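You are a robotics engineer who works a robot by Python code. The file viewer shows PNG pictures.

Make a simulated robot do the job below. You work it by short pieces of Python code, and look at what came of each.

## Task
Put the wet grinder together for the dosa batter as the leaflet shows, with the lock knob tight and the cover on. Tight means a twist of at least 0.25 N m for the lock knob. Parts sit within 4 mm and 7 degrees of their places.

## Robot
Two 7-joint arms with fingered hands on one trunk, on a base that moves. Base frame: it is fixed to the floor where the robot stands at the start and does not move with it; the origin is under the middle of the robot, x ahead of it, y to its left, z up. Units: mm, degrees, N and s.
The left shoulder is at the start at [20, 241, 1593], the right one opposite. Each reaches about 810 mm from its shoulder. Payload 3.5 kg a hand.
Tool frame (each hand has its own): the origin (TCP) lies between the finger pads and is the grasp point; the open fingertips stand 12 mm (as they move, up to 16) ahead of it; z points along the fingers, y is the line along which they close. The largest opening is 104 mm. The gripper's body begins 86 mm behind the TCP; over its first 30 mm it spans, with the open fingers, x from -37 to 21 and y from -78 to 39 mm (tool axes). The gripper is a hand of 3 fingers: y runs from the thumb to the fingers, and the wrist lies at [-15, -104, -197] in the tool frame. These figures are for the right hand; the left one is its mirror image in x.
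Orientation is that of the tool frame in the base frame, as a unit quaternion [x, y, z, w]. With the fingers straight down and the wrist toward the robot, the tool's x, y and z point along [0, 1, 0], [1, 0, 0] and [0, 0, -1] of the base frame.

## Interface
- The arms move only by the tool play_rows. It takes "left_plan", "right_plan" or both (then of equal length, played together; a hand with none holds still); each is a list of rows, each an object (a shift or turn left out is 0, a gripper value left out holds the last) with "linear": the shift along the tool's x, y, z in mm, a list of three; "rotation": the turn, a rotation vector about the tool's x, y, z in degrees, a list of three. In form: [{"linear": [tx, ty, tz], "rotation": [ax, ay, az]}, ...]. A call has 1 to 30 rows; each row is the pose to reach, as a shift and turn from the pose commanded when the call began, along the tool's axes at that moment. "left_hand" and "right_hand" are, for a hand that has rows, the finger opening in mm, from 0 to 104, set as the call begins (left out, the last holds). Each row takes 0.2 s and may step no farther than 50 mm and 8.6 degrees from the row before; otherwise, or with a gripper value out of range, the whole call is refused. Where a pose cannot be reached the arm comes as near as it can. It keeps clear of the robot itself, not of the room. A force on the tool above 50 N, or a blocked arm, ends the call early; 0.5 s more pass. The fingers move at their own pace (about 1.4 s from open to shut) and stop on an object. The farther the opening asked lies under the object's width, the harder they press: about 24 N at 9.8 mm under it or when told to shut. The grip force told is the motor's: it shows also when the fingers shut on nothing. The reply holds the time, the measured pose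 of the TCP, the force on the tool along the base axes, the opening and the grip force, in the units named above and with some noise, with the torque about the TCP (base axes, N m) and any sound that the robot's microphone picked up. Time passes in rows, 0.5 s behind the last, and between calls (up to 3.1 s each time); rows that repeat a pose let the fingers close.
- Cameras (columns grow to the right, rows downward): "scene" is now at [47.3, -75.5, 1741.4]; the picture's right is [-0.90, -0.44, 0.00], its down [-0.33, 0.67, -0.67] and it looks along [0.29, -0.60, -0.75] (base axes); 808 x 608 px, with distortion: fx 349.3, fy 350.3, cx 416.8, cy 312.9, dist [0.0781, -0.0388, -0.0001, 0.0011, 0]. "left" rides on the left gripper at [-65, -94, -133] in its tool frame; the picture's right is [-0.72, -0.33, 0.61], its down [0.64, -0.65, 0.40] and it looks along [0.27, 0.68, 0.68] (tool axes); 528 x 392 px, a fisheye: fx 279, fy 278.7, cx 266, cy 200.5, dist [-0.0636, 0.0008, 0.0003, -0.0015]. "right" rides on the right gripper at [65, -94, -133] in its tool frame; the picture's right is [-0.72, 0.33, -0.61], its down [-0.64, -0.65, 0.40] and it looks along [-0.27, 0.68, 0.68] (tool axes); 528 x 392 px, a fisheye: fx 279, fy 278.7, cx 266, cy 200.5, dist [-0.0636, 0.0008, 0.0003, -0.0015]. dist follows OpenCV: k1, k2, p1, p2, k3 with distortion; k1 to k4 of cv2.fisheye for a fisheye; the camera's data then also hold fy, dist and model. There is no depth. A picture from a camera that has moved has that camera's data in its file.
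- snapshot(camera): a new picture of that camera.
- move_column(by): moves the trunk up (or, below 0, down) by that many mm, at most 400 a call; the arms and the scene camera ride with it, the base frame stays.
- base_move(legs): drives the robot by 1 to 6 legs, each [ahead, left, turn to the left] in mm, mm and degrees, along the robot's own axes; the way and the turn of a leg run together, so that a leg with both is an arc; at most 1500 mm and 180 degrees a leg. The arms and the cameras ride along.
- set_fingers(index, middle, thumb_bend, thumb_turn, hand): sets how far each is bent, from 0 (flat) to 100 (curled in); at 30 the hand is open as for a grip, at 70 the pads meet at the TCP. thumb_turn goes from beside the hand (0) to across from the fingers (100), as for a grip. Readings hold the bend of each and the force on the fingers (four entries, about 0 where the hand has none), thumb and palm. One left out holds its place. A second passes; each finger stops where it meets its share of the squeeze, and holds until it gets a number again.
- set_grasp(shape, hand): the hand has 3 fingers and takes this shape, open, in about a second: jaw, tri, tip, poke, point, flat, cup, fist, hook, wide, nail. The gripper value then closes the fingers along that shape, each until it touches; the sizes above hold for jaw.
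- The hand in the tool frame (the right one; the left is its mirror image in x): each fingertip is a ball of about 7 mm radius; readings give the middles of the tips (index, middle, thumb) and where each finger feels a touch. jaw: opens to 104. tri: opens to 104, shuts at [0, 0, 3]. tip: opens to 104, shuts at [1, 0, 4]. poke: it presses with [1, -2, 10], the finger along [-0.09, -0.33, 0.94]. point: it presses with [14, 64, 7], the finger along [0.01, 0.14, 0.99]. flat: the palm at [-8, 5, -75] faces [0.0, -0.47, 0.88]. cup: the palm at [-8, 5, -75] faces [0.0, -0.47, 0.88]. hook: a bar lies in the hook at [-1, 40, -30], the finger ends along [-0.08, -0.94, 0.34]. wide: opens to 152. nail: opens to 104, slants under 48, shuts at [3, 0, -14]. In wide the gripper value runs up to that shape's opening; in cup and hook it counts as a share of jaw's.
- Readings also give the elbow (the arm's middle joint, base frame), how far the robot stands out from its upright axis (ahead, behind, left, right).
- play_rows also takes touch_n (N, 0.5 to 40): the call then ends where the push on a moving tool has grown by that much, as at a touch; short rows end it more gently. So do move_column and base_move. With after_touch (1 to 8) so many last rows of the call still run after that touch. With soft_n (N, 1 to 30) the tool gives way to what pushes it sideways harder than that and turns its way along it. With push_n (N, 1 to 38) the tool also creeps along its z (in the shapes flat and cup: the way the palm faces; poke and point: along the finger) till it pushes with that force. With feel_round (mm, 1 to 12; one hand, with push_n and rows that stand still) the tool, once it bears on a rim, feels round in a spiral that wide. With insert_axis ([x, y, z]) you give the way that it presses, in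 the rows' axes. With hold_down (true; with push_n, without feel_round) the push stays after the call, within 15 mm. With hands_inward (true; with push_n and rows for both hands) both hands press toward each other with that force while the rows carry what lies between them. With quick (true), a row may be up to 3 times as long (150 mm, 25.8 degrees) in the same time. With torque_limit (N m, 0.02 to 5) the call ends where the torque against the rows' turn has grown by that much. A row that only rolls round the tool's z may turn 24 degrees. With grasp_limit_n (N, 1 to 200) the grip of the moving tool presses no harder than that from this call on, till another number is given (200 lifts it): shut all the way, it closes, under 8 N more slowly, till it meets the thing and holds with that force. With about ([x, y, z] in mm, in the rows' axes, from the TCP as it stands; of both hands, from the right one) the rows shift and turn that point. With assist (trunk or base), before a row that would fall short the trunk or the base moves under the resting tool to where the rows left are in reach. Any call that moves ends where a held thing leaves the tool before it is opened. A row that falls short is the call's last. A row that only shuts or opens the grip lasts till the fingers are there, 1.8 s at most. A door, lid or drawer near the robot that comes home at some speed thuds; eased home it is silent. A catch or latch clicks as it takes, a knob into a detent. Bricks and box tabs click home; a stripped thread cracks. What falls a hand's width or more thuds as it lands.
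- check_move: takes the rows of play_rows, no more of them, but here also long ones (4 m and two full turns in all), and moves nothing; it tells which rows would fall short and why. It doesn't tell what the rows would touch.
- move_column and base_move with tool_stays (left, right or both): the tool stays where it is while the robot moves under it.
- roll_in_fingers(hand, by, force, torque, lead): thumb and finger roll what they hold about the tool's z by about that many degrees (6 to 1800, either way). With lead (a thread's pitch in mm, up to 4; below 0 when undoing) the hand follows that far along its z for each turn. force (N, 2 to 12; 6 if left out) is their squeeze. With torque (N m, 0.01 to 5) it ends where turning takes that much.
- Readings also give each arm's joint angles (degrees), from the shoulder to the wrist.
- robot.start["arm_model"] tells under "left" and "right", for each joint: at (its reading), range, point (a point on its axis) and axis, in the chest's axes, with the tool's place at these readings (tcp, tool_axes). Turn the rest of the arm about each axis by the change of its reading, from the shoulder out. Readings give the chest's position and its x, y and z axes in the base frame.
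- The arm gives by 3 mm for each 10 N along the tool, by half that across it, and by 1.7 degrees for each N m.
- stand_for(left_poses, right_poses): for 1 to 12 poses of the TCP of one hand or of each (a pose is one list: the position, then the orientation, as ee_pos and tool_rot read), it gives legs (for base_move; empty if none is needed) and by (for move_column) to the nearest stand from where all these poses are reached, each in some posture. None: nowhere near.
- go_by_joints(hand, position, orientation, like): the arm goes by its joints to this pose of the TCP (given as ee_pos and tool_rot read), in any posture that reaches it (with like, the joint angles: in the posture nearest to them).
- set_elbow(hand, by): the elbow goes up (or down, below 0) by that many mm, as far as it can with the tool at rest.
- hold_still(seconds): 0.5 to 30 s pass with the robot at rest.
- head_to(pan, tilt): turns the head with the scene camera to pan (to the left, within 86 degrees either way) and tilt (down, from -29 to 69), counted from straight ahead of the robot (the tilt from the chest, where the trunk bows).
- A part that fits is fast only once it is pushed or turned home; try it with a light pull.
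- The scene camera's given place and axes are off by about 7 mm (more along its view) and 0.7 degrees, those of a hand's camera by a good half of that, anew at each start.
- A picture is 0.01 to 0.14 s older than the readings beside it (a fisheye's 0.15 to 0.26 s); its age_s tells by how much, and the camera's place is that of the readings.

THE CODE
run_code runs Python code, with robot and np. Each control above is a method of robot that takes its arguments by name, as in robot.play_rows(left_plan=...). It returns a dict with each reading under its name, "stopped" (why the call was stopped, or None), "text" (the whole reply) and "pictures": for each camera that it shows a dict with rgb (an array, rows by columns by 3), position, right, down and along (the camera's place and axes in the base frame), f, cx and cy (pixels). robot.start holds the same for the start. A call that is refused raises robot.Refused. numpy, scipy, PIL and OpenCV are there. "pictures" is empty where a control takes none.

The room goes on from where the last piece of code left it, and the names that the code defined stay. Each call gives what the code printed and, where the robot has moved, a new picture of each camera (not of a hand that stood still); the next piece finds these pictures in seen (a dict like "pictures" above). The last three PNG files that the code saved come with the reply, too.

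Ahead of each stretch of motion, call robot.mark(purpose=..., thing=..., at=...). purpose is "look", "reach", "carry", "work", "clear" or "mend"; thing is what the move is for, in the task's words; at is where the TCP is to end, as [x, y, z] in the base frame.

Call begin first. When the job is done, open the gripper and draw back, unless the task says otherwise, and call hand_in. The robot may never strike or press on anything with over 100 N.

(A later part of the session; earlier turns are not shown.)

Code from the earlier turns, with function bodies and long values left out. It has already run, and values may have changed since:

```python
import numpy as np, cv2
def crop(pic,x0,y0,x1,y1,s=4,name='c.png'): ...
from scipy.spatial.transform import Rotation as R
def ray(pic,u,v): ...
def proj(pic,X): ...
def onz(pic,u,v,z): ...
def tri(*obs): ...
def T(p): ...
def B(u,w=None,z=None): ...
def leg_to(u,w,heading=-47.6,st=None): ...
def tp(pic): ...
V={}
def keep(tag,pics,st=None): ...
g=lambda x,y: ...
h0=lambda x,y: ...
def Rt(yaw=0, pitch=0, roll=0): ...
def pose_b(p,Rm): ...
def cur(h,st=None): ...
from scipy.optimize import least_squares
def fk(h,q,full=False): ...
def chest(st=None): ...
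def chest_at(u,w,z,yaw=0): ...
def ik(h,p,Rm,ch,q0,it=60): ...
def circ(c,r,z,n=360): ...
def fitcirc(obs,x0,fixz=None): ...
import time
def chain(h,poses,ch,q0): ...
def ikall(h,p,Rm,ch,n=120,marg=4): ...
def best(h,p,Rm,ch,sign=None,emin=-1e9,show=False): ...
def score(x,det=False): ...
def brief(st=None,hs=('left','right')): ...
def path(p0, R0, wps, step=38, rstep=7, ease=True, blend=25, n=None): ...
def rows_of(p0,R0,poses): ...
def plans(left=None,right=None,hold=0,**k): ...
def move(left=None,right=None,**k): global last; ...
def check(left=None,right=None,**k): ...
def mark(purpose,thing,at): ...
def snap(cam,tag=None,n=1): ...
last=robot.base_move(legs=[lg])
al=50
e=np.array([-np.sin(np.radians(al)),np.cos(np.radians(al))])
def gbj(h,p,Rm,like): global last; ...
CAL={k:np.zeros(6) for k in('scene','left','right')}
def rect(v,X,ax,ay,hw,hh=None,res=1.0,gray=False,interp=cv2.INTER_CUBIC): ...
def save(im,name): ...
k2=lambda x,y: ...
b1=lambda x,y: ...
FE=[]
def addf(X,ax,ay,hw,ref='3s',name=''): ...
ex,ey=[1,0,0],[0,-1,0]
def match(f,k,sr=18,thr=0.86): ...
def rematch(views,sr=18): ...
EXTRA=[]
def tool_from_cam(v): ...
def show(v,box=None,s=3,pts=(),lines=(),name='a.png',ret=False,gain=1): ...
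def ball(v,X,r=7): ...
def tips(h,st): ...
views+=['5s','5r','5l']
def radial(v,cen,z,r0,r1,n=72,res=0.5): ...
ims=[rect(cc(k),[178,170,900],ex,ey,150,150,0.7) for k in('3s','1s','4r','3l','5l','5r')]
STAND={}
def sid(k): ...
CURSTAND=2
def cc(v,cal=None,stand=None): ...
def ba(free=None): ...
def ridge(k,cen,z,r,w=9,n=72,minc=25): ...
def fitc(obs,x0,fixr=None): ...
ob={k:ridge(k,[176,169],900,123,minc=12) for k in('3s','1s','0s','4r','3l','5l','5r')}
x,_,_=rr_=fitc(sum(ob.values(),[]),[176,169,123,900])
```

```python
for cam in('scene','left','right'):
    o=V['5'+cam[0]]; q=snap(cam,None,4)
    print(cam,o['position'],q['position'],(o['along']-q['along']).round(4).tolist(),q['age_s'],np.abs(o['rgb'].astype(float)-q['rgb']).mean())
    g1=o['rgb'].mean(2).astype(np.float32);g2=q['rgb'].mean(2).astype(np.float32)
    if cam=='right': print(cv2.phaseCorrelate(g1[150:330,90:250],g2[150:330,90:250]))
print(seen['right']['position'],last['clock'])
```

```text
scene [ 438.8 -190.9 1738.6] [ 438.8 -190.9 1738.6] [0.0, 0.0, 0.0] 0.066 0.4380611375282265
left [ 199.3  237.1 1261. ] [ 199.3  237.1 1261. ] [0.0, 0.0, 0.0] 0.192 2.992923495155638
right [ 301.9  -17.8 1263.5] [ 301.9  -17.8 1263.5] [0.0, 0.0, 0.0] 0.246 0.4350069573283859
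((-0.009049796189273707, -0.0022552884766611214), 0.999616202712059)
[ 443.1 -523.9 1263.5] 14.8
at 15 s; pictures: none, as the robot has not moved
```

```python
for k in CAL: CAL[k]=np.r_[CAL[k][:6],0,0,0,0]
PV={}
def cc(v,cal=None,stand=None,pv=None):
    key=None
    if isinstance(v,str): key=v; sid(v); v=V[v]
    x=(cal or CAL)[v['cam']]; A=np.stack([v['right'],v['down'],v['along']],1)
    y=(PV if pv is None else pv).get(key,np.zeros(6))
    q=dict(v); p=v['position']+A@(x[:3]+y[:3]); A=A@cv2.Rodrigues(np.radians(x[3:6]+y[3:]))[0]
    s=(STAND if stand is None else stand).get(v.get('stand'))
    if s is not None:
        Rz=cv2.Rodrigues(np.radians([0,0,s[2]]))[0];o=np.array([500,0,0.]); p=Rz@(p-o)+o+[s[0],s[1],0];A=Rz@A
    q['position']=p;q['right'],q['down'],q['along']=A.T
    q['f']=v['f']*(1+x[6]/100);q['fy']=v['fy']*(1+x[6]/100);q['cx']=v['cx']+x[7];q['cy']=v['cy']+x[8];d=np.array(v['dist'],float);d[0]+=x[9]/100;q['dist']=d
    return q
CIRC=[]  # dict(x=[u,w,r,z], obs={view: Nx2})
def ba(intr=1.0,pvs=0.0,quiet=False):
    fs=[f for f in FE if len(f['obs'])>=2]; ks=sorted({k for f in fs for k in f['obs']}|{k for c_ in CIRC for k in c_['obs']})
    idx={k:[i for i,f in enumerate(fs) if k in f['obs']] for k in ks}; ob={k:np.array([fs[i]['obs'][k] for i in idx[k]]).reshape(-1,2) for k in ks}
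    si=list(np.array([0.5,1,1,0.5])*intr+1e-4)
    sig=np.array([[4,4,6,.5,.5,.5]+si,[2.5,2.5,3.5,.3,.3,.3]+si,[2.5,2.5,3.5,.3,.3,.3]+si]).ravel()
    ss=sorted({sid(k) for k in ks}-{CURSTAND}); n0=30;n=n0+3*len(ss); pk=ks if pvs else []; n1=n+6*len(pk); n2=n1+4*len(CIRC)
    def res(x,det=False):
        cal=dict(zip(('scene','left','right'),x[:n0].reshape(3,10)));st=dict(zip(ss,x[n0:n].reshape(-1,3)));pv=dict(zip(pk,x[n:n1].reshape(-1,6)));X=x[n2:].reshape(-1,3)
        vs={k:cc(k,cal,st,pv) for k in ks}
        r={k:proj(vs[k],X[idx[k]])-ob[k] for k in ks if idx[k]}
        for j,(c_,y) in enumerate(zip(CIRC,x[n1:n2].reshape(-1,4))):
            for k,(uv,a,nn) in c_['obs'].items():
                r['c%d'%j+k]=((proj(vs[k],np.stack([y[0]+y[2]*np.cos(a),y[1]+y[2]*np.sin(a),y[3]+0*a],1))-uv)*nn).sum(1)*0.6
        if det: return r
        return np.concatenate([v.ravel()/0.25 for v in r.values()]+[x[:n0]/sig,x[n0:n]/np.tile([3,3,.2],len(ss)),x[n:n1]/np.tile(np.array([1,1,1,.15,.15,.15])*pvs,len(pk))]+[e_(vs) for e_ in EXTRA])
    x0=np.concatenate([CAL['scene'],CAL['left'],CAL['right']]+[STAND.get(s_,np.zeros(3)) for s_ in ss]+[PV.get(k,np.zeros(6)) for k in pk]+[c_['x'] for c_ in CIRC]+[f['X'] for f in fs])
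    if intr==0: x0[:30].reshape(3,10)[:,6:]=0
    s=least_squares(res,x0,loss='soft_l1',f_scale=2,max_nfev=12,x_scale='jac')
    for k,v in zip(('scene','left','right'),s.x[:n0].reshape(3,10)): CAL[k]=v
    STAND.clear();STAND.update(zip(ss,s.x[n0:n].reshape(-1,3)));PV.clear();PV.update(zip(pk,s.x[n:n1].reshape(-1,6)))
    for c_,y in zip(CIRC,s.x[n1:n2].reshape(-1,4)): c_['x']=y
    for f,X in zip(fs,s.x[n2:].reshape(-1,3)): f['X']=X
    sd=np.sqrt(np.diag(np.linalg.inv(s.jac.T@s.jac)))[:n0].reshape(3,10)
    print('cost',round(s.cost,1),{k:round(float(np.sqrt((v**2).mean())),2) for k,v in res(s.x,True).items()})
    for k,d in zip(CAL,sd): print(k,CAL[k].round(2).tolist(),'+-',d.round(1).tolist())
    print({k:v.round(2).tolist() for k,v in STAND.items()},[c_['x'] for c_ in CIRC])
def circ_obs(k,x,obs):
    v=cc(k);uv=np.array([o[1:] for o in obs]);P_=np.array([onz(v,*p,x[3]) for p in uv]);a=np.arctan2(P_[:,1]-x[1],P_[:,0]-x[0])
    f_=lambda a:proj(v,np.stack([x[0]+x[2]*np.cos(a),x[1]+x[2]*np.sin(a),x[3]+0*a],1)); t=f_(a+.01)-f_(a-.01);t/=np.linalg.norm(t,axis=1)[:,None]
    return uv,a,np.stack([t[:,1],-t[:,0]],1)
CIRC.append(dict(x=x.copy(),obs={k:circ_obs(k,x,o[::2]) for k,o in ob.items()}))
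t0=time.time();ba(1.0,0);print(time.time()-t0)
print([(f['name'],f['X']) for f in FE if f['name'] in('sheet','backcorner')])
ba(0,1.0);print({k:v.round(2).tolist() for k,v in PV.items()})
print([(f['name'],f['X']) for f in FE if f['name'] in('sheet','backcorner')])
```

```text
cost 240.6 {'0r': 1.22, '0s': 0.1, '1l': 0.27, '1r': 0.26, '1s': 0.15, '2l': 0.27, '2r': 0.58, '3l': 0.16, '3s': 0.11, '4r': 0.34, '5l': 0.18, '5r': 0.32, '5s': 0.12, 'c03s': 0.17, 'c01s': 0.17, 'c00s': 0.12, 'c04r': 0.12, 'c03l': 0.24, 'c05l': 0.15, 'c05r': 0.3}
scene [-7.16, 5.5, 2.3, 0.01, -0.14, 0.51, 0.25, -1.73, 0.18, 0.15] +- [1.4, 1.9, 3.2, 0.1, 0.1, 0.0, 0.3, 0.5, 0.7, 0.2]
left [-3.8, 1.31, 3.44, -0.11, 0.41, 0.54, -0.66, -0.29, 0.22, 0.59] +- [1.6, 1.2, 2.0, 0.1, 0.1, 0.1, 0.3, 0.8, 0.6, 0.1]
right [1.79, 0.25, 3.37, 0.28, 0.23, 0.11, -0.13, 0.58, -0.22, -0.14] +- [1.5, 1.1, 1.8, 0.1, 0.2, 0.0, 0.2, 0.6, 0.6, 0.2]
{0: [-1.69, 1.77, 0.0], 1: [-1.44, 0.14, 0.04]} [array([175.4, 167.6, 123.1, 897.7])]
3.4487080574035645
[('sheet', array([776.7, 488.6, 771.5])), ('sheet', array([1102.9,  460. ,  769.3])), ('sheet', array([1062.1,   23.1,  766.5])), ('sheet', array([734.4,  53.6, 768.3])), ('backcorner', array([ -2.1, 605. , 757.4]))]
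cost 105.1 {'0r': 0.09, '0s': 0.08, '1l': 0.12, '1r': 0.11, '1s': 0.11, '2l': 0.14, '2r': 0.11, '3l': 0.09, '3s': 0.09, '4r': 0.14, '5l': 0.06, '5r': 0.15, '5s': 0.09, 'c03s': 0.15, 'c01s': 0.15, 'c00s': 0.1, 'c04r': 0.13, 'c03l': 0.2, 'c05l': 0.09, 'c05r': 0.27}
scene [-5.63, 5.34, 3.72, 0.02, -0.08, 0.51, 0.0, -0.0, 0.0, -0.0] +- [1.8, 2.2, 2.3, 0.1, 0.1, 0.1, 0.0, 0.0, 0.0, 0.0]
left [-3.5, 1.3, 2.27, -0.11, 0.41, 0.5, -0.0, 0.0, -0.0, 0.0] +- [1.9, 1.6, 2.1, 0.1, 0.1, 0.1, 0.0, 0.0, 0.0, 0.0]
right [1.46, 0.34, 2.9, 0.28, 0.19, 0.09, -0.0, 0.0, 0.0, -0.0] +- [1.7, 1.6, 2.1, 0.1, 0.1, 0.1, 0.0, 0.0, 0.0, 0.0]
{0: [-1.04, 1.83, -0.01], 1: [-1.23, -0.14, 0.03]} [array([175.6, 167.9, 122.9, 897.5])]
{'0r': [-0.51, -0.65, 0.44, 0.23, -0.1, 0.06], '0s': [0.91, -0.02, 0.48, 0.0, 0.08, -0.02], '1l': [0.05, 0.03, -1.9, 0.0, -0.0, -0.06], '1r': [-0.29, 0.14, -1.3, 0.03, -0.08, 0.03], '1s': [1.2, -0.23, 0.07, 0.01, 0.08, 0.04], '2l': [0.29, -0.25, -3.24, 0.04, 0.02, 0.05], '2r': [-0.72, 1.88, -1.62, -0.08, -0.11, 0.04], '3l': [0.34, 0.02, 0.12, -0.01, -0.02, -0.04], '3s': [1.04, -0.11, 0.54, 0.01, 0.05, -0.01], '4r': [-0.22, -0.4, -0.03, 0.04, -0.02, -0.08], '5l': [0.25, 0.07, 0.25, -0.02, 0.01, -0.03], '5r': [0.0, 0.57, 0.87, -0.1, -0.01, 0.02], '5s': [0.9, -0.11, 0.27, 0.0, 0.04, -0.01]}
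[('sheet', array([776.8, 489.4, 770. ])), ('sheet', array([1102.8,  459.3,  769.8])), ('sheet', array([1061.8,   21.3,  768.3])), ('sheet', array([734.5,  52.8, 768.4])), ('backcorner', array([ -3.2, 604.4, 757.4]))]
at 15 s; pictures: none, as the robot has not moved
```

```python
mark('reach','drum',[272,92,940])
last=robot.move_column(by=-190); brief(); print(chest(),last['stands out'],last['trunk travel left (down, up)'])
for cam in('scene','left','right'): snap(cam,'6'+cam[0],4)
```

```text
left p [ 85.4 249.7 939. ] ypr [49.7  0.1 -0.1] F [ 0.6  0.5 -0.2] Tq [0.01, -0.01, -0.02] w 49.9 g 0.0 ff [0.0, 0.1, 0.1, 0.0, 0.0, 0.1] elb [ 150. -108. 1142.] q [25.0, 9.0, -5.0, 72.0, -20.0, -73.0, 56.0]
right p [272.   91.1 941.5] ypr [49.9  0.1  0.2] F [-0.8  0.   0.7] Tq [-0.01, -0.01, -0.02] w 49.2 g 0.0 ff [0.0, 0.1, 0.0, 0.1, 0.0, 0.0] elb [ 624.  -43. 1193.] q [46.0, -4.0, -86.0, 72.0, 24.0, -51.0, 36.0]
(array([ 431.2, -275. , 1403.5]), array([[ 0., -1.,  0.],
       [ 1.,  0.,  0.],
       [-0.,  0.,  1.]])) [580.0, 240.0, 410.0, 296.0] [-497.0, 257.0]
at 18 s; pictures: scene, right, left
```

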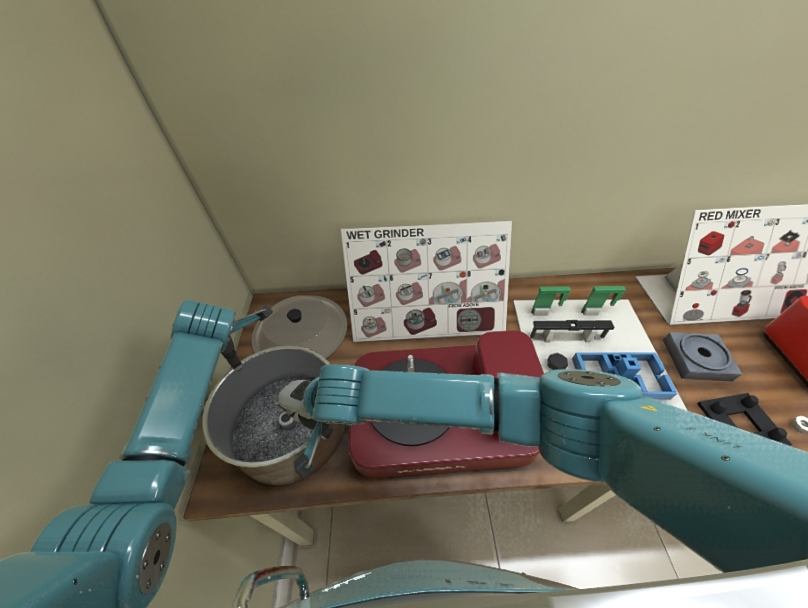

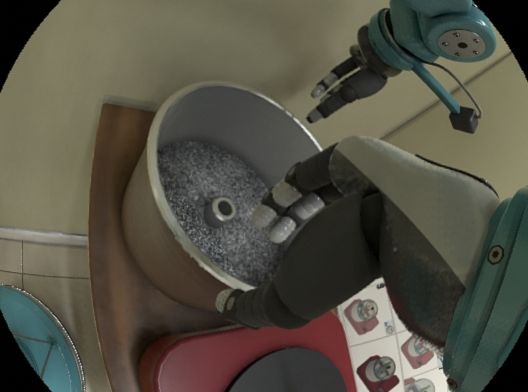

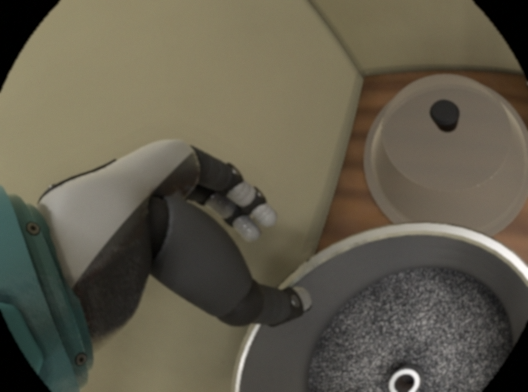

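```python
views+=['6s','6r','6l']
rematch(views,8)
x=CIRC[0]['x']
for k in('6s','6r','6l'):
    o=ridge(k,x[:2],x[3],x[2],minc=12); v=cc(k)
    o=[p for p in o if abs(np.linalg.norm(onz(*p,x[3])[:2]-x[:2])-x[2])<4.5]
    print(k,fitc(o,x,x[2])); CIRC[0]['obs'][k]=circ_obs(k,x,o[::2])
ba(0,1.0);print({k:PV[k].round(2).tolist() for k in('6s','6r','6l')})
print([(f['name'],f['X'],list(f['obs'])) for f in FE if f['name'] in('sheet','tube')])
x=CIRC[0]['x']
save(np.hstack([show(k,b,2.2,lines=[circ(x[:2],x[2],x[3])]+[ball(cc(k),X) for X in tips(V[k]['cam'],V[k]['st'])],ret=True) for k,b in(('6r',(110,60,380,392)),('6l',(220,60,528,392)))]),'a.png')
sh=np.array([453,167,0.])
def around(k,X,hw,s,**kw):
    uv=proj(cc(k),X)[0]; return show(k,(uv[0]-hw,uv[1]-hw,uv[0]+hw,uv[1]+hw),s,ret=True,**kw)
ax_=[np.array([[453,167,z] for z in range(840,1020,10)],float)]
save(np.hstack([around(k,sh+[0,0,930],hw,200/hw,pts=ax_) for k,hw in(('3s',25),('4r',40),('2l',40))]),'b.png')
```

```text
6s (array([173.7, 167.4, 122.9, 897.6]), 0.27, 47)
6r (array([177.5, 167.2, 122.9, 896.3]), 0.17, 28)
6l (array([174. , 168.6, 122.9, 894.6]), 0.36, 22)
cost 101.0 {'0r': 0.03, '0s': 0.06, '1l': 0.12, '1r': 0.07, '1s': 0.07, '2l': 0.11, '2r': 0.09, '3l': 0.06, '3s': 0.06, '4r': 0.11, '5l': 0.04, '5r': 0.09, '5s': 0.06, '6l': 0.02, '6r': 0.27, '6s': 0.15, 'c03s': 0.13, 'c01s': 0.13, 'c00s': 0.08, 'c04r': 0.1, 'c03l': 0.17, 'c05l': 0.08, 'c05r': 0.25, 'c06s': 0.22, 'c06r': 0.16, 'c06l': 0.27}
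scene [2.42, 1.89, 5.18, 0.01, -0.41, 0.48, -0.0, 0.0, -0.0, -0.0] +- [1.5, 2.0, 2.1, 0.1, 0.1, 0.1, 0.0, 0.0, 0.0, 0.0]
left [-0.09, -2.02, 0.14, -0.19, -0.08, 0.41, 0.0, 0.0, 0.0, 0.0] +- [1.6, 1.6, 2.0, 0.1, 0.1, 0.1, 0.0, 0.0, 0.0, 0.0]
right [4.02, 0.77, 4.97, 0.46, 0.04, 0.1, 0.0, -0.0, 0.0, -0.0] +- [1.7, 1.4, 2.0, 0.1, 0.1, 0.1, 0.0, 0.0, 0.0, 0.0]
{0: [-0.93, 0.8, 0.04], 1: [-0.27, 0.43, 0.04]} [array([176.1, 170.8, 123.4, 897.6])]
{'6s': [-0.3, -0.14, -0.01, 0.01, -0.04, -0.01], '6r': [0.48, -0.6, 0.26, 0.17, 0.04, 0.06], '6l': [-1.12, -0.44, -0.28, -0.04, -0.08, 0.11]}
[('sheet', array([776.2, 493.9, 769.9]), ['3s', '0s', '1s', '2l', '2r', '5s', '1l', '6s']), ('sheet', array([1102.4,  465.4,  768.1]), ['3s', '1s', '1l', '2l', '1r', '2r', '4r', '5s', '6s']), ('sheet', array([1062.8,   26.3,  767. ]), ['3s', '1s', '1l', '1r', '2r']), ('sheet', array([735.5,  56.2, 769.1]), ['3s', '1s', '0r', '1l', '2l', '1r', '2r']), ('tube', array([175.9, 171.4, 808.3]), ['3l', '1s', '3s', '5r', '5l'])]
at 18 s; pictures: a.png, b.png
```

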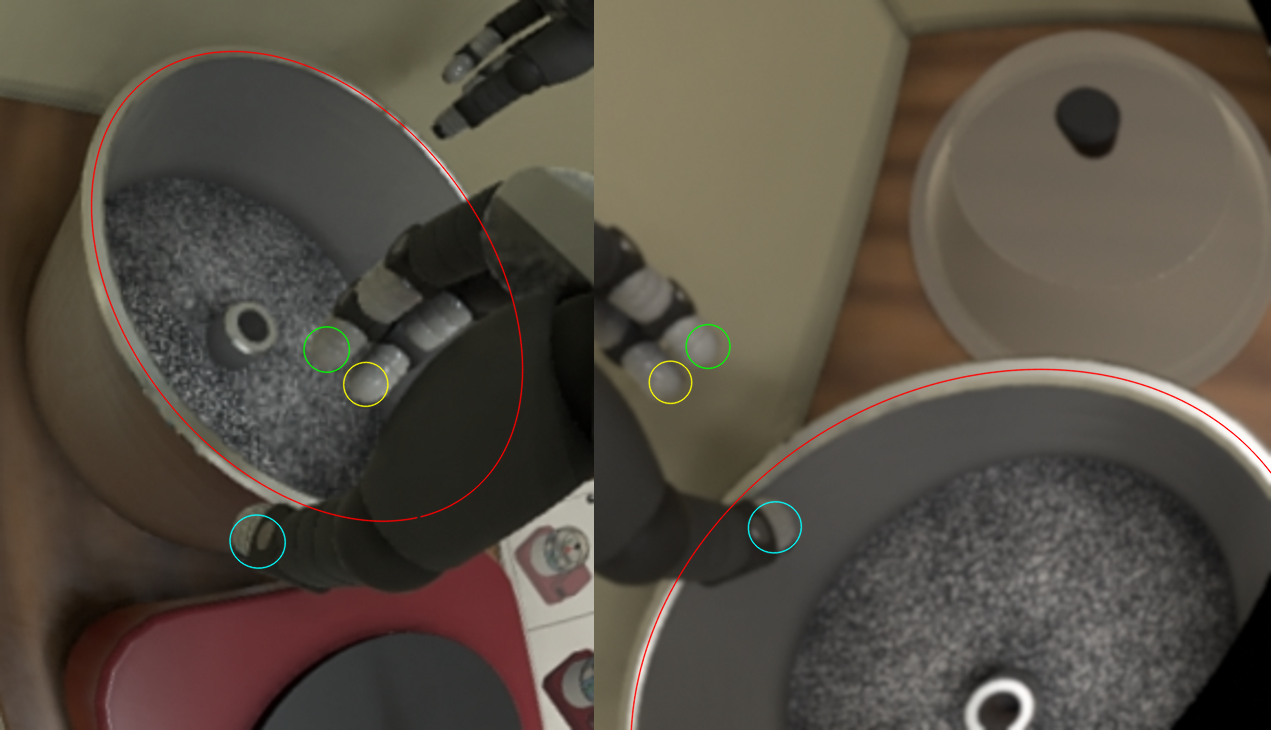

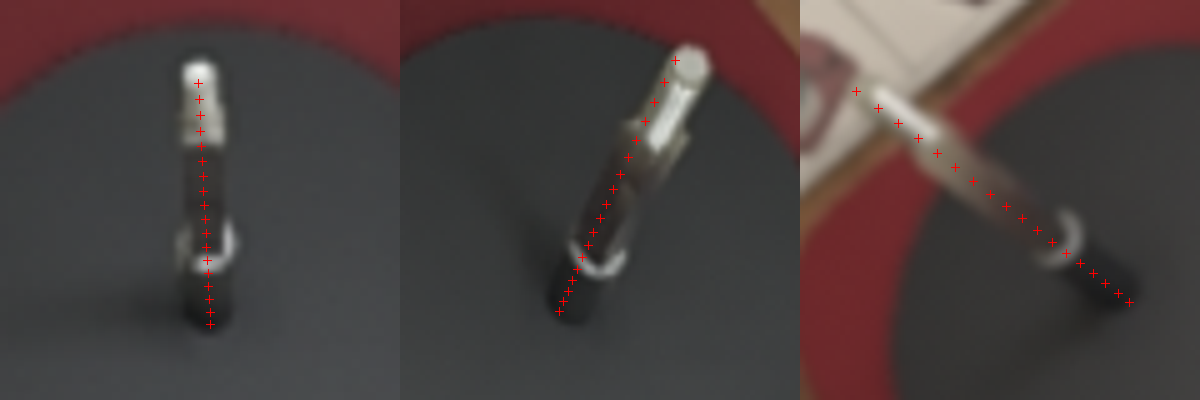

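```python
def tipcon(k,uvs,sig=1.5):
    X=tips(V[k]['cam'],V[k]['st']); v0=V[k]; A0=np.stack([v0['right'],v0['down'],v0['along']],1)
    def f(vs):
        v=vs[k]; return ((proj(v,X[:len(uvs)])-np.array(uvs))/sig).ravel()
    return f
EXTRA[:]=[tipcon('6r',[(110+326.5/2.2-.5,60+349/2.2-.5),(110+366.5/2.2-.5,60+383/2.2-.5)]),tipcon('6l',[(220+(706.5-594)/2.2-.5,60+345.5/2.2-.5),(220+(668.5-594)/2.2-.5,60+381/2.2-.5)])]
def px(k,X,hw,s,x,y):
    uv=proj(cc(k),X)[0]; return (int(uv[0]-hw)+(x+.5)/s-.5,int(uv[1]-hw)+(y+.5)/s-.5)
Xs=sh+[0,0,930]
tipo={'3s':px('3s',Xs,25,8,199,72),'4r':px('4r',Xs,40,5,290,64),'2l':px('2l',Xs,40,5,66,85),'0s':h0(586,391),'1s':g(737,293)}
FE.append(dict(X=np.array([455,168,1012.]),obs={k:np.array(v) for k,v in tipo.items()},name='shafttip',manual=True))
_rem=rematch
def rematch(views,sr=18):
    for f in FE:
        if f.get('manual'): continue
        f['obs'][f['ref']]=f['uv']
        for k in views:
            if k==f['ref']: continue
            m=match(f,k,sr)
            if m is not None: f['obs'][k]=m
            else: f['obs'].pop(k,None)
ba(0,1.0); f_=FE[-1]; print(f_['X'],{k:(proj(cc(k),f_['X'])[0]-v).round(2).tolist() for k,v in f_['obs'].items()})
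sh=f_['X'].copy()
def sq(cen,a,z,yaw,b=None):
    b=b or a; Rz=R.from_euler('z',yaw,degrees=True); return Rz.apply(np.array([[-a,-b,0],[a,-b,0],[a,b,0],[-a,b,0],[-a,-b,0]])/2)+[cen[0],cen[1],z]
ln=[circ(sh,5,sh[2]),sq(sh,13,978,-4.5),circ(sh,10,885),circ(sh,9,843),circ(sh,100,843)]
save(np.vstack([np.hstack([around(k,[sh[0],sh[1],930],hw,200/hw,lines=l_,gain=1.5) for k,hw in(('3s',25),('4r',40),('2l',40))]) for l_ in((),ln)]),'b.png')
save(np.hstack([around(k,[sh[0],sh[1],860],hw,200/hw,lines=ln,gain=1.5) for k,hw in(('3s',50),('4r',80),('2l',80))]),'a.png')
```

```text
cost 102.4 {'0r': 0.03, '0s': 0.07, '1l': 0.12, '1r': 0.07, '1s': 0.07, '2l': 0.12, '2r': 0.09, '3l': 0.06, '3s': 0.06, '4r': 0.1, '5l': 0.03, '5r': 0.09, '5s': 0.06, '6l': 0.02, '6r': 0.27, '6s': 0.15, 'c03s': 0.13, 'c01s': 0.13, 'c00s': 0.08, 'c04r': 0.1, 'c03l': 0.17, 'c05l': 0.08, 'c05r': 0.25, 'c06s': 0.22, 'c06r': 0.17, 'c06l': 0.27}
scene [2.78, 2.25, 5.39, 0.02, -0.41, 0.49, -0.0, 0.0, -0.0, -0.0] +- [1.3, 1.5, 1.6, 0.1, 0.1, 0.1, 0.0, 0.0, 0.0, 0.0]
left [0.12, -1.72, 0.21, -0.18, -0.06, 0.41, 0.0, 0.0, 0.0, 0.0] +- [0.9, 0.8, 1.4, 0.1, 0.1, 0.1, 0.0, 0.0, 0.0, 0.0]
right [3.99, 1.04, 5.03, 0.45, 0.03, 0.1, 0.0, -0.0, 0.0, -0.0] +- [1.0, 0.8, 1.5, 0.1, 0.1, 0.1, 0.0, 0.0, 0.0, 0.0]
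{0: [-0.92, 0.68, 0.04], 1: [-0.16, 0.49, 0.04]} [array([176.3, 170.7, 123.4, 897.3])]
[ 454.2  173.1 1002.9] {'3s': [0.09, 0.07], '4r': [0.06, -0.07], '2l': [-0.11, 0.11], '0s': [0.11, 0.16], '1s': [0.14, -0.05]}
at 18 s; pictures: b.png, a.png
```

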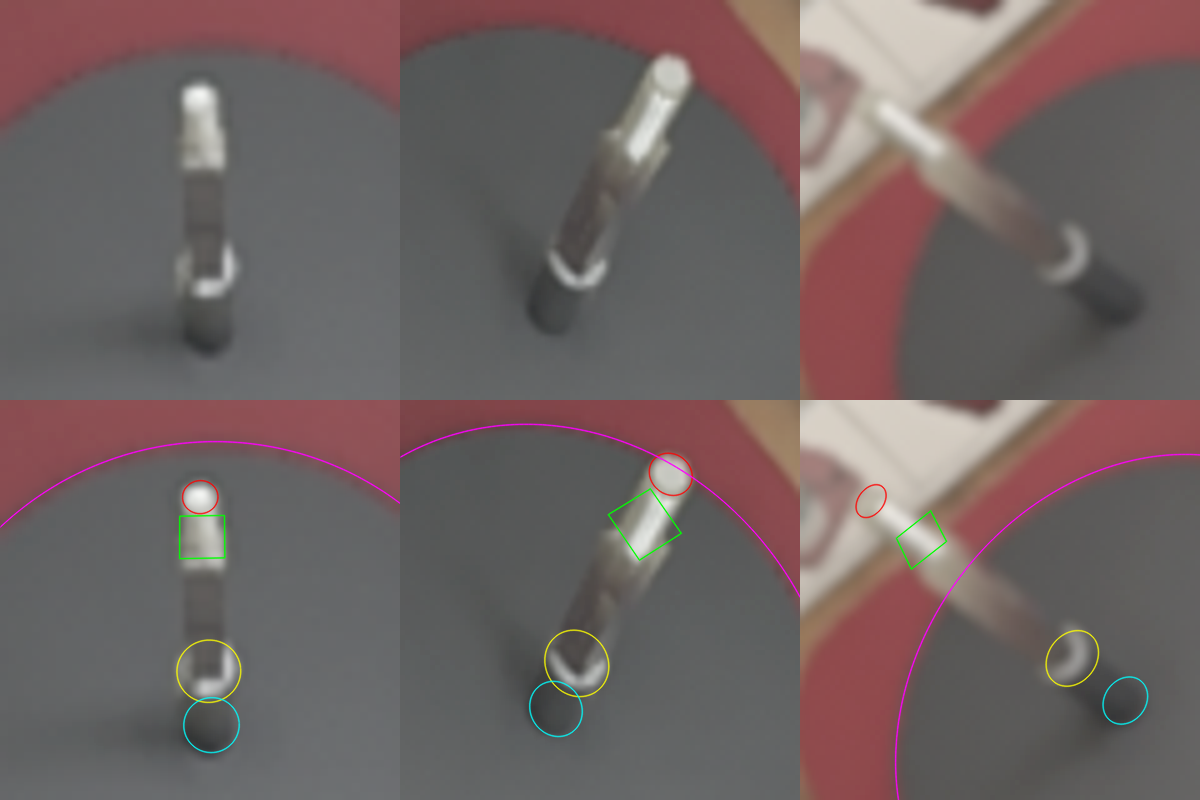

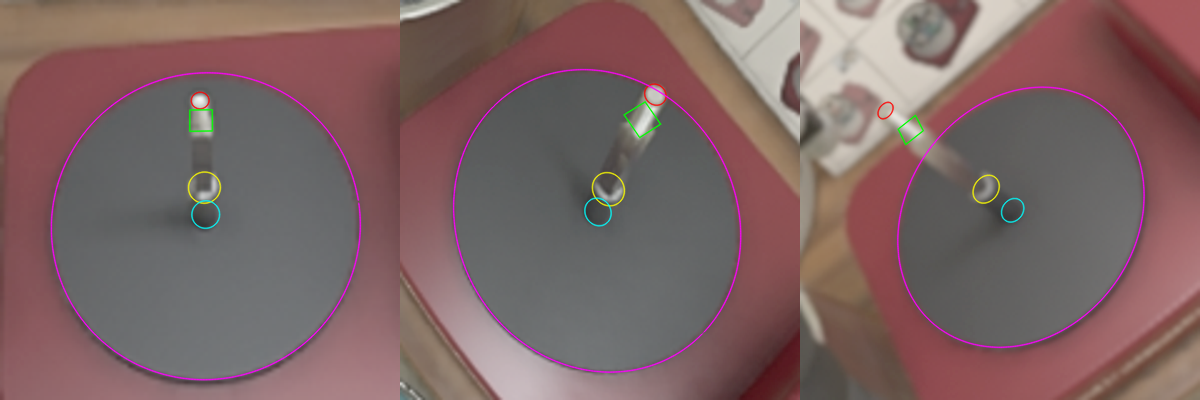

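```python
c=np.array([176.1,170.3]); gl=c+121.5*e; gr=c-121.5*e
Lw=[([*gl,905],Rt(al)),([*gl,874],Rt(al))];Rw=[([*gr,905],Rt(al)),([*gr,874],Rt(al))]
mark('reach','drum',[*gr,874])
move(left=Lw,right=Rw,step=20,blend=8,left_hand=36,right_hand=36)
def grip(left=None,right=None,n=1,**k):
    global last
    pl={}
    for h,w in(('left',left),('right',right)):
        if w is not None: pl[h+'_plan']=[{} if False else {'linear':[0,0,0],'rotation':[0,0,0]}]*n; pl[h+'_hand']=w
    last=robot.play_rows(**pl,**k); brief(hs=[h for h,w in(('left',left),('right',right)) if w is not None]); return last
if not last['stopped']:
    grip(left=0,right=0)
    print(last['left_fingertips'],last['right_fingertips'])
    for cam in('scene','left','right'): snap(cam,'7'+cam[0],4)
```

```text
left p [ 83.6 247.2 874.2] ypr [50.4  0.2 -0. ] F [-0.4 -0.  -1. ] Tq [0.0, 0.0, -0.02] w 36.0 g 0.1 ff [0.0, 0.0, 0.1, 0.0, 0.0, 0.0] elb [ 141. -102. 1146.] q [27.0, 11.0, -13.0, 56.0, -19.0, -61.0, 67.0]
right p [267.6  92.6 872.6] ypr [49.9  0.   0.3] F [-0.6  0.8  0.1] Tq [-0.02, 0.01, -0.02] w 35.2 g 0.0 ff [0.1, 0.1, 0.0, 0.0, 0.0, 0.0] elb [ 597.  -64. 1181.] q [42.0, -9.0, -88.0, 54.0, 22.0, -38.0, 33.0]
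  | left joints allow a turn about the tool's z of: [90.0, -30.0]
  | right joints allow a turn about the tool's z of: [10.0, -20.0]
left p [ 83.6 247.1 873.8] ypr [50.2  0.2 -0. ] F [0.1 0.1 0.7] Tq [-0.02, 0.06, -0.02] w 0.1 g 24.2 ff [12.7, 9.0, 0.1, 0.1, 21.3, 0.0] elb [ 141. -103. 1144.] q [27.0, 11.0, -13.0, 56.0, -19.0, -61.0, 67.0]
right p [267.6  93.1 872.3] ypr [49.9  0.1  0.2] F [-1.1  1.4 -0.4] Tq [0.02, 0.11, -0.01] w 0.0 g 23.9 ff [15.4, 8.0, 0.1, 0.0, 21.9, 0.1] elb [ 592.  -64. 1178.] q [42.0, -9.0, -88.0, 54.0, 22.0, -38.0, 33.0]
  | left_mean force: [0.49, 0.01, -0.08]
  | left_touch: [[-3.8, 1.2, 3.5], [10.1, 0.5, 3.8], [-0.3, -1.1, 2.8]]
  | right_mean force: [0.53, -0.03, 0.14]
  | right_touch: [[6.8, 1.0, 3.8], [-10.0, 0.6, 3.8], [1.2, -1.6, 3.6]]
  | left joints allow a turn about the tool's z of: [90.0, -30.0]
  | right joints allow a turn about the tool's z of: [10.0, -20.0]
[[-3.9, 6.1, 3.0], [10.4, 5.0, 3.3], [0.5, -5.9, 3.6]] [[7.4, 4.6, 3.6], [-9.5, 6.5, 4.2], [0.7, -5.8, 3.3]]
at 21 s; pictures: scene, right, left
```

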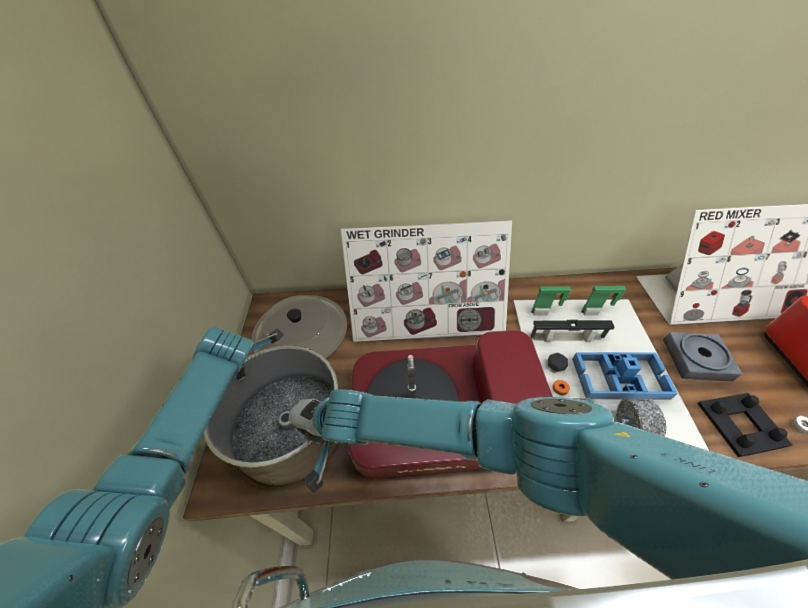

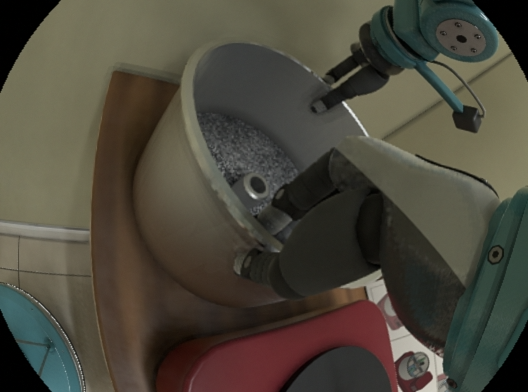

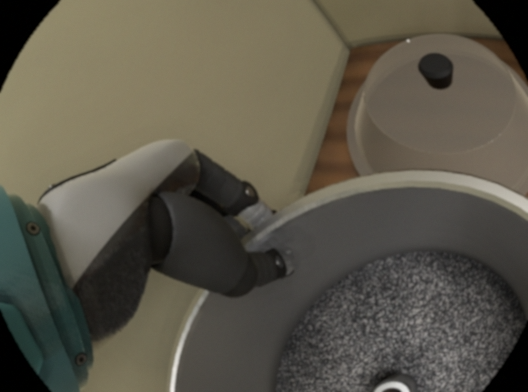

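```python
def both(dl,**k):
    pl,Rl=cur('left');pr,Rr_=cur('right')
    return dict(left=[(pl+np.array(d,float),Rl) for d in dl],right=[(pr+np.array(d,float),Rr_) for d in dl],**k)
D=sh[:2]-c
check(**both([[0,0,110],[100,0,247],[D[0],D[1],247],[D[0],D[1],73]]))
mark('carry','drum',[gr[0]+D[0],gr[1]+D[1],946])
move(**both([[0,0,110]]),step=20,hold=0); print(last['stands out'])
```

```text
19 rows: every row is in reach
left fingertips at the last pose, as now bent (base frame): [[586.0, -766.0, 945.0], [585.0, -752.0, 944.0], [575.0, -763.0, 945.0]]
right fingertips at the last pose, as now bent (base frame): [[344.0, -767.0, 943.0], [346.0, -784.0, 943.0], [333.0, -773.0, 944.0]]
left p [ 82.6 248.7 983.1] ypr [50.  -0.2  0.2] F [  0.9  -1.8 -13. ] Tq [-0.0, 0.01, -0.05] w 0.1 g 24.1 ff [11.6, 8.1, 0.0, 0.0, 20.6, 0.1] elb [ 127. -108. 1145.] q [26.0, 14.0, -10.0, 81.0, -14.0, -82.0, 56.0]
right p [267.8  94.  984.2] ypr [49.7  0.   0.3] F [ -1.    1.4 -12.6] Tq [0.05, 0.04, -0.04] w 0.0 g 24.2 ff [14.4, 7.1, 0.0, 0.0, 20.0, 0.0] elb [ 632.  -22. 1216.] q [52.0, -2.0, -87.0, 80.0, 28.0, -57.0, 40.0]
  | left_touch: [[-2.1, 0.4, 3.2], [10.1, -0.3, 3.8], [0.2, -1.8, 3.4]]
  | right_touch: [[7.0, 0.7, 4.2], [-10.3, 0.9, 4.0], [0.6, -0.2, 3.1]]
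  | left joints allow a turn about the tool's z of: [120.0, -60.0]
  | right joints allow a turn about the tool's z of: [40.0, -70.0]
[573.0, 240.0, 396.0, 294.0]
at 23 s; pictures: scene, right, left
```

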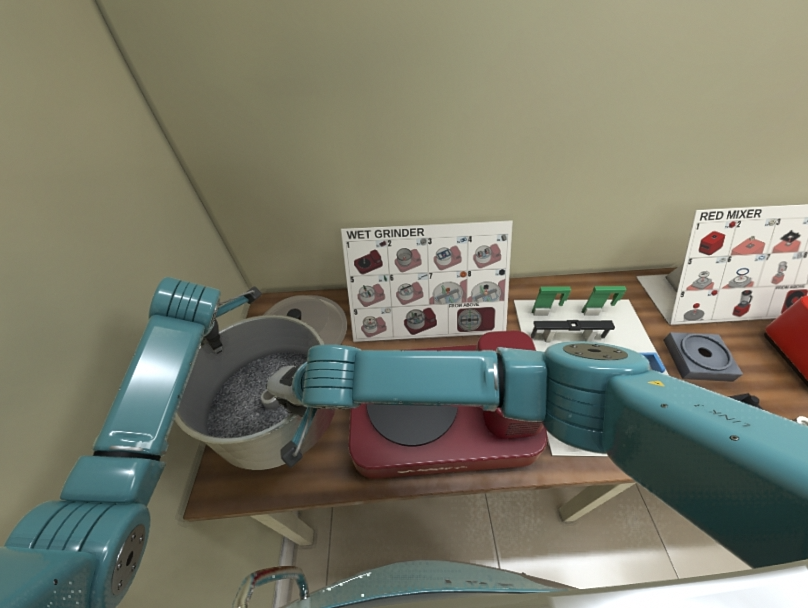

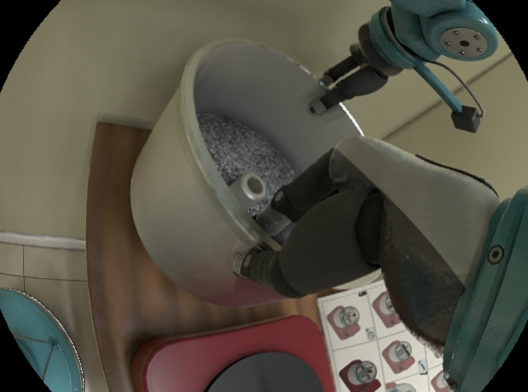

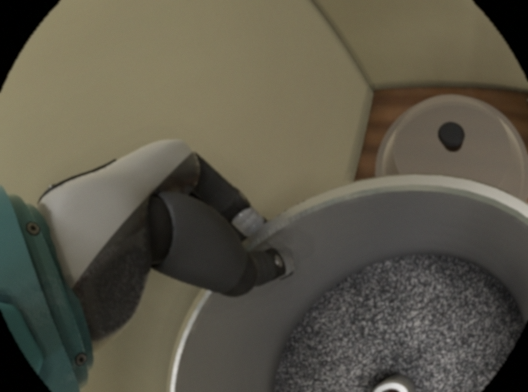

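```python
for cam in('scene','left','right'): snap(cam,'8'+cam[0],4)
for k in('7s','7l','7r','8s','8l','8r'): sid(k)
x=CIRC[0]['x']
def tubeuv(k,X):
    v=cc(k); im=rect(v,X,ex,ey,24,24,0.5); return im
ims=[]
for t,dz in(('7',0),('8',108)):
    row=[]
    for cam in 'srl':
        im=rect(cc(t+cam),[176,170.5,808+dz],ex,ey,25,25,0.125).astype(np.uint8).copy(); cv2.drawMarker(im,(200,200),(255,0,0),0,400,1); row.append(im)
    ims.append(np.hstack(row))
save(np.vstack(ims),'a.png')
for t,dz in(('7',0),('8',108)):
    oo=[]
    for cam in 'srl':
        k=t+cam;o=ridge(k,x[:2],x[3]+dz,x[2],w=12,minc=10,n=144); o=[p for p in o if abs(np.linalg.norm(onz(*p,x[3]+dz)[:2]-x[:2])-x[2])<7]; oo+=o
        print(k,fitc(o,x+[0,0,0,dz],x[2]) if len(o)>5 else None)
    print(fitc(oo,x+[0,0,0,dz],x[2]))
print([tool_from_cam(V[k])[0] for k in('7l','8l','7r','8r')])
print([R.from_matrix(tool_from_cam(V[k])[1]@Rt().T).as_euler('ZXY',degrees=True).round(2).tolist() for k in('7l','8l','7r','8r')])
```

```text
7s (array([177.2, 170.4, 123.4, 898. ]), 0.24, 81)
7r (array([176.9, 172.6, 123.4, 898.8]), 0.26, 50)
7l (array([179.3, 172.6, 123.4, 896.8]), 0.26, 42)
(array([178.1, 170.3, 123.4, 899.4]), 0.91, 173)
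8s (array([ 174.8,  174.1,  123.4, 1001.2]), 0.96, 85)
8r (array([ 168.9,  175.1,  123.4, 1002.6]), 0.85, 54)
8l (array([ 176.9,  171.4,  123.4, 1005.8]), 0.24, 38)
(array([ 175.2,  172.5,  123.4, 1004.5]), 1.03, 177)
[array([ 84.3, 248.2, 874. ]), array([ 81.9, 248.9, 982.9]), array([268.7,  95.9, 874.4]), array([267. ,  95.8, 983.9])]
[[50.34, 0.14, 0.0], [50.05, -0.15, 0.09], [49.75, 0.11, 0.24], [49.71, 0.07, 0.23]]
at 23 s; pictures: a.png
```

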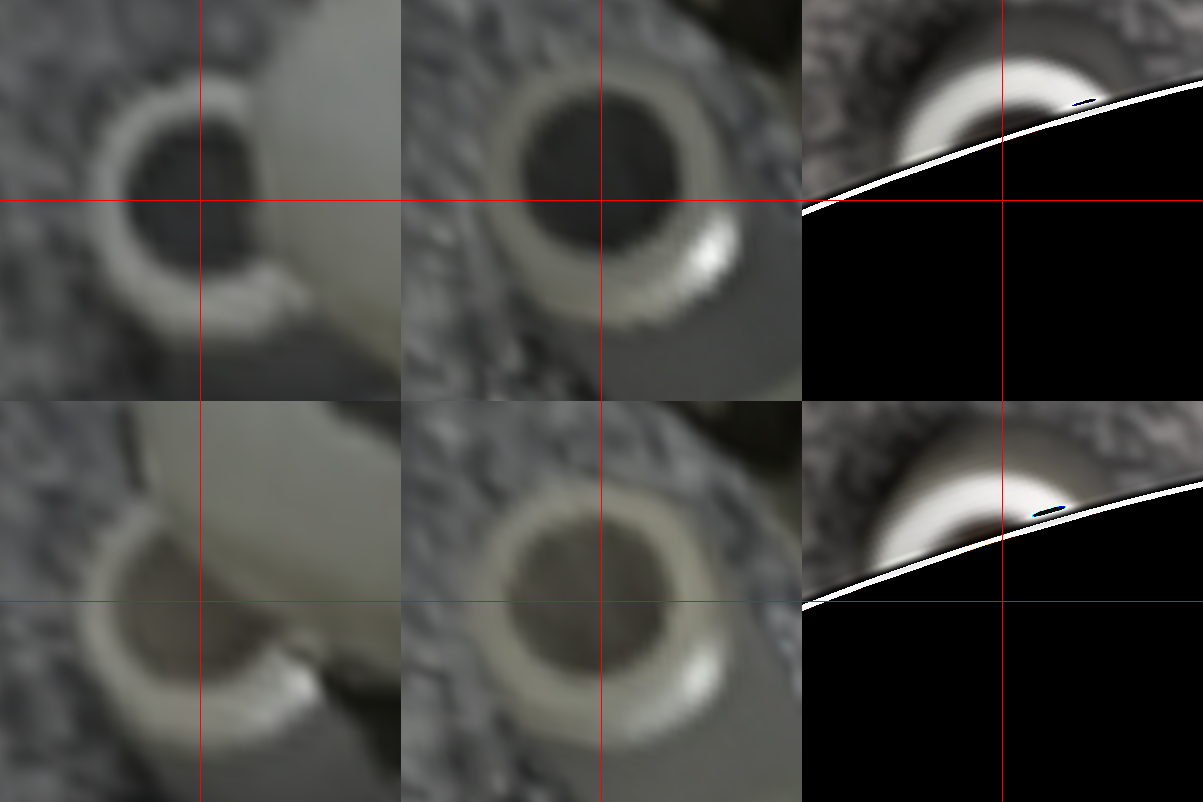

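```python
D=np.array([280.0,4.0])
pl=both([[15,0,50],[115,2,142],[D[0],D[1],141]])
r=check(**pl,step=25)
if 'every row is in reach' in r['text']:
    move(**pl,step=25,hold=2); print(last['stands out'],chest()[0])
    for cam in('scene','left','right'): snap(cam,'9'+cam[0],4)
```

```text
16 rows: every row is in reach
left fingertips at the last pose, as now bent (base frame): [[586.0, -767.0, 1123.0], [585.0, -755.0, 1122.0], [575.0, -765.0, 1123.0]]
right fingertips at the last pose, as now bent (base frame): [[344.0, -768.0, 1121.0], [346.0, -785.0, 1121.0], [334.0, -775.0, 1122.0]]
left p [ 361.4  253.6 1124.8] ypr [50.2 -0.2  0.1] F [  0.8  -0.  -13.8] Tq [-0.02, -0.04, -0.03] w 0.1 g 23.4 ff [11.0, 10.4, 0.0, 0.0, 20.5, 0.0] elb [ 244.  -12. 1228.] q [52.0, -6.0, -43.0, 74.0, -9.0, -115.0, 82.0]
right p [ 547.3   99.6 1125. ] ypr [49.7  0.   0. ] F [ -0.4   0.2 -13.7] Tq [0.03, 0.07, 0.03] w 0.0 g 24.0 ff [14.3, 7.4, 0.1, 0.0, 21.0, 0.0] elb [ 893.  -72. 1299.] q [60.0, 52.0, -71.0, 127.0, 57.0, -62.0, 24.0]
  | left_mean force: [-0.56, 0.21, -13.34]
  | left_touch: [[-1.8, 0.9, 3.2], [8.4, 0.0, 3.9], [2.9, -1.3, 3.1]]
  | right_mean force: [0.56, 0.09, -13.34]
  | right_touch: [[6.4, 0.7, 4.5], [-10.1, 1.2, 4.0], [1.1, -1.1, 1.8]]
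  | left joints allow a turn about the tool's z of: [160.0, 0.0]
  | right joints allow a turn about the tool's z of: [110.0, -140.0]
[579.0, 240.0, 299.0, 528.0] [ 431.2 -273.5 1400.8]
at 27 s; pictures: scene, right, left
```

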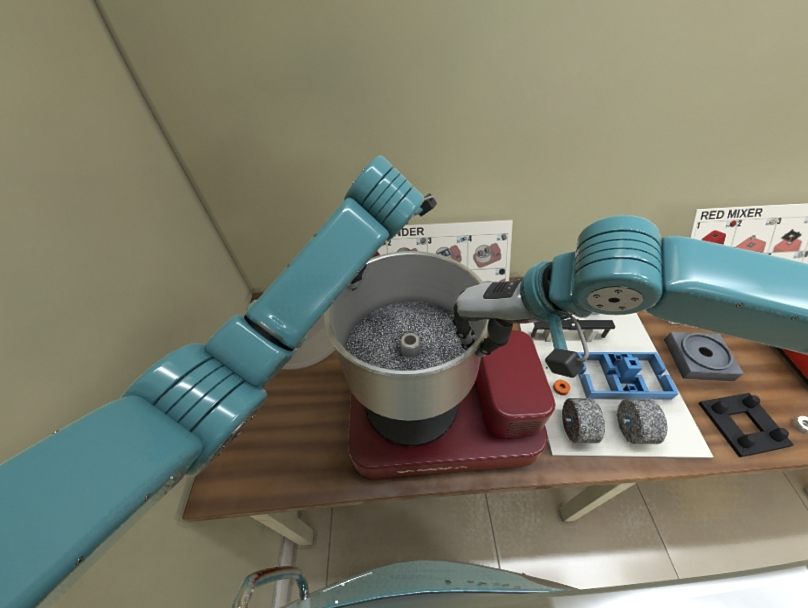

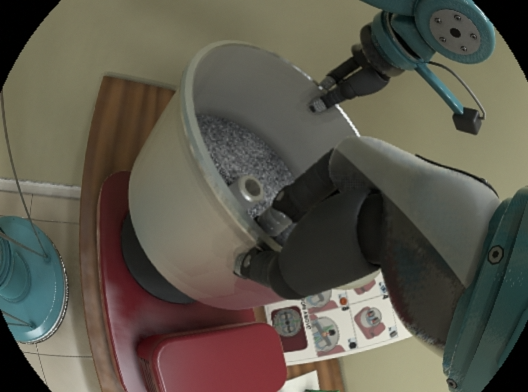

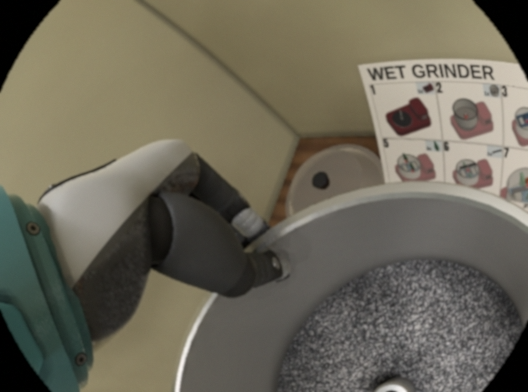

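```python
views+=['9s','9l','9r']
rematch(views,8);ba(0,1.0);print({k:PV[k].round(2).tolist() for k in('9s','9l','9r') if k in PV})
sh=[f for f in FE if f['name']=='shafttip'][0]['X'].copy();print(sh,CIRC[0]['x'],[f['X'] for f in FE if f['name']=='tube'])
def drumfit(t,x0):
    oo=[]
    for cam in 'srl':
        o=ridge(t+cam,x0[:2],x0[3],x0[2],w=14,minc=10,n=144); oo+=[p for p in o if abs(np.linalg.norm(onz(*p,x0[3])[:2]-x0[:2])-x0[2])<10]
    rs=[ray(*o) for o in oo];O=np.array([r[0] for r in rs]);Dd=np.array([r[1] for r in rs])
    def res(y):
        n=np.array([y[3],y[4],1.]);n/=np.linalg.norm(n);P_=O+Dd*(((y[:3]-O)@n)/(Dd@n))[:,None]; return np.linalg.norm(P_-y[:3],axis=1)-x0[2]
    s=least_squares(res,[x0[0],x0[1],x0[3],0,0],loss='cauchy',f_scale=0.7); return s.x,np.median(abs(s.fun)),len(oo)
for t,x0 in(('7',[176,170,123.4,897]),('8',[175,171,123.4,1004]),('9',[454,173,123.4,1145])):
    y,e_,n_=drumfit(t,np.array(x0,float)); print(t,y[:3],np.degrees(y[3:]).round(2).tolist(),round(e_,2),n_,'tube',y[:3]-89*np.r_[y[3:],1],'bottom',y[:3]-129*np.r_[y[3:],1])
row=[]
for cam in 'srl':
    im=np.clip(rect(cc('9'+cam),[sh[0],sh[1],1055],ex,ey,25,25,0.125),0,255).astype(np.uint8).copy(); cv2.drawMarker(im,(200,200),(255,0,0),0,400,1); row.append(im)
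save(np.hstack(row),'a.png')
show('9s',(320,240,520,460),5,lines=[circ(sh,100,841),circ(y,123.4,y[2])],name='b.png')
```

```text
cost 114.5 {'0r': 0.03, '0s': 0.08, '1l': 0.12, '1r': 0.07, '1s': 0.07, '2l': 0.12, '2r': 0.1, '3l': 0.06, '3s': 0.06, '4r': 0.1, '5l': 0.05, '5r': 0.09, '5s': 0.06, '6l': 0.01, '6r': 0.28, '6s': 0.16, '9l': 0.21, '9r': 0.17, '9s': 0.08, 'c03s': 0.13, 'c01s': 0.13, 'c00s': 0.08, 'c04r': 0.1, 'c03l': 0.17, 'c05l': 0.08, 'c05r': 0.26, 'c06s': 0.22, 'c06r': 0.17, 'c06l': 0.27}
scene [2.68, 1.86, 5.51, 0.01, -0.44, 0.45, -0.0, 0.0, -0.0, 0.0] +- [1.3, 1.4, 1.6, 0.1, 0.1, 0.1, 0.0, 0.0, 0.0, 0.0]
left [0.05, -1.76, 0.83, -0.16, -0.06, 0.37, 0.0, 0.0, 0.0, 0.0] +- [0.8, 0.8, 1.4, 0.1, 0.1, 0.1, 0.0, 0.0, 0.0, 0.0]
right [4.06, 0.86, 5.68, 0.46, 0.01, 0.07, 0.0, -0.0, 0.0, -0.0] +- [0.9, 0.8, 1.4, 0.1, 0.1, 0.1, 0.0, 0.0, 0.0, 0.0]
{0: [-0.63, 0.45, 0.03], 1: [0.25, 0.51, 0.04]} [array([176. , 171.1, 123.5, 896.8])]
{'9s': [-0.41, -0.03, -0.16, -0.01, -0.02, -0.04], '9l': [-0.35, 0.57, 0.14, 0.16, 0.01, 0.01], '9r': [-0.28, -0.41, 0.27, 0.0, -0.05, -0.0]}
[ 454.   173.8 1002.3] [176.  171.1 123.5 896.8] [array([175.9, 171.6, 807.4])]
7 [177.5 169.6 900.5] [-0.52, 0.25] 0.81 171 tube [178.3 169.2 811.5] bottom [178.6 169.1 771.5]
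8 [ 175.7  172.4 1006. ] [0.01, 1.15] 0.58 183 tube [175.7 170.6 917. ] bottom [175.7 169.8 877. ]
9 [ 455.1  177.3 1143.7] [-0.54, 2.83] 0.9 187 tube [ 456.   172.9 1054.7] bottom [ 456.3  170.9 1014.7]
at 27 s; pictures: a.png, b.png
```

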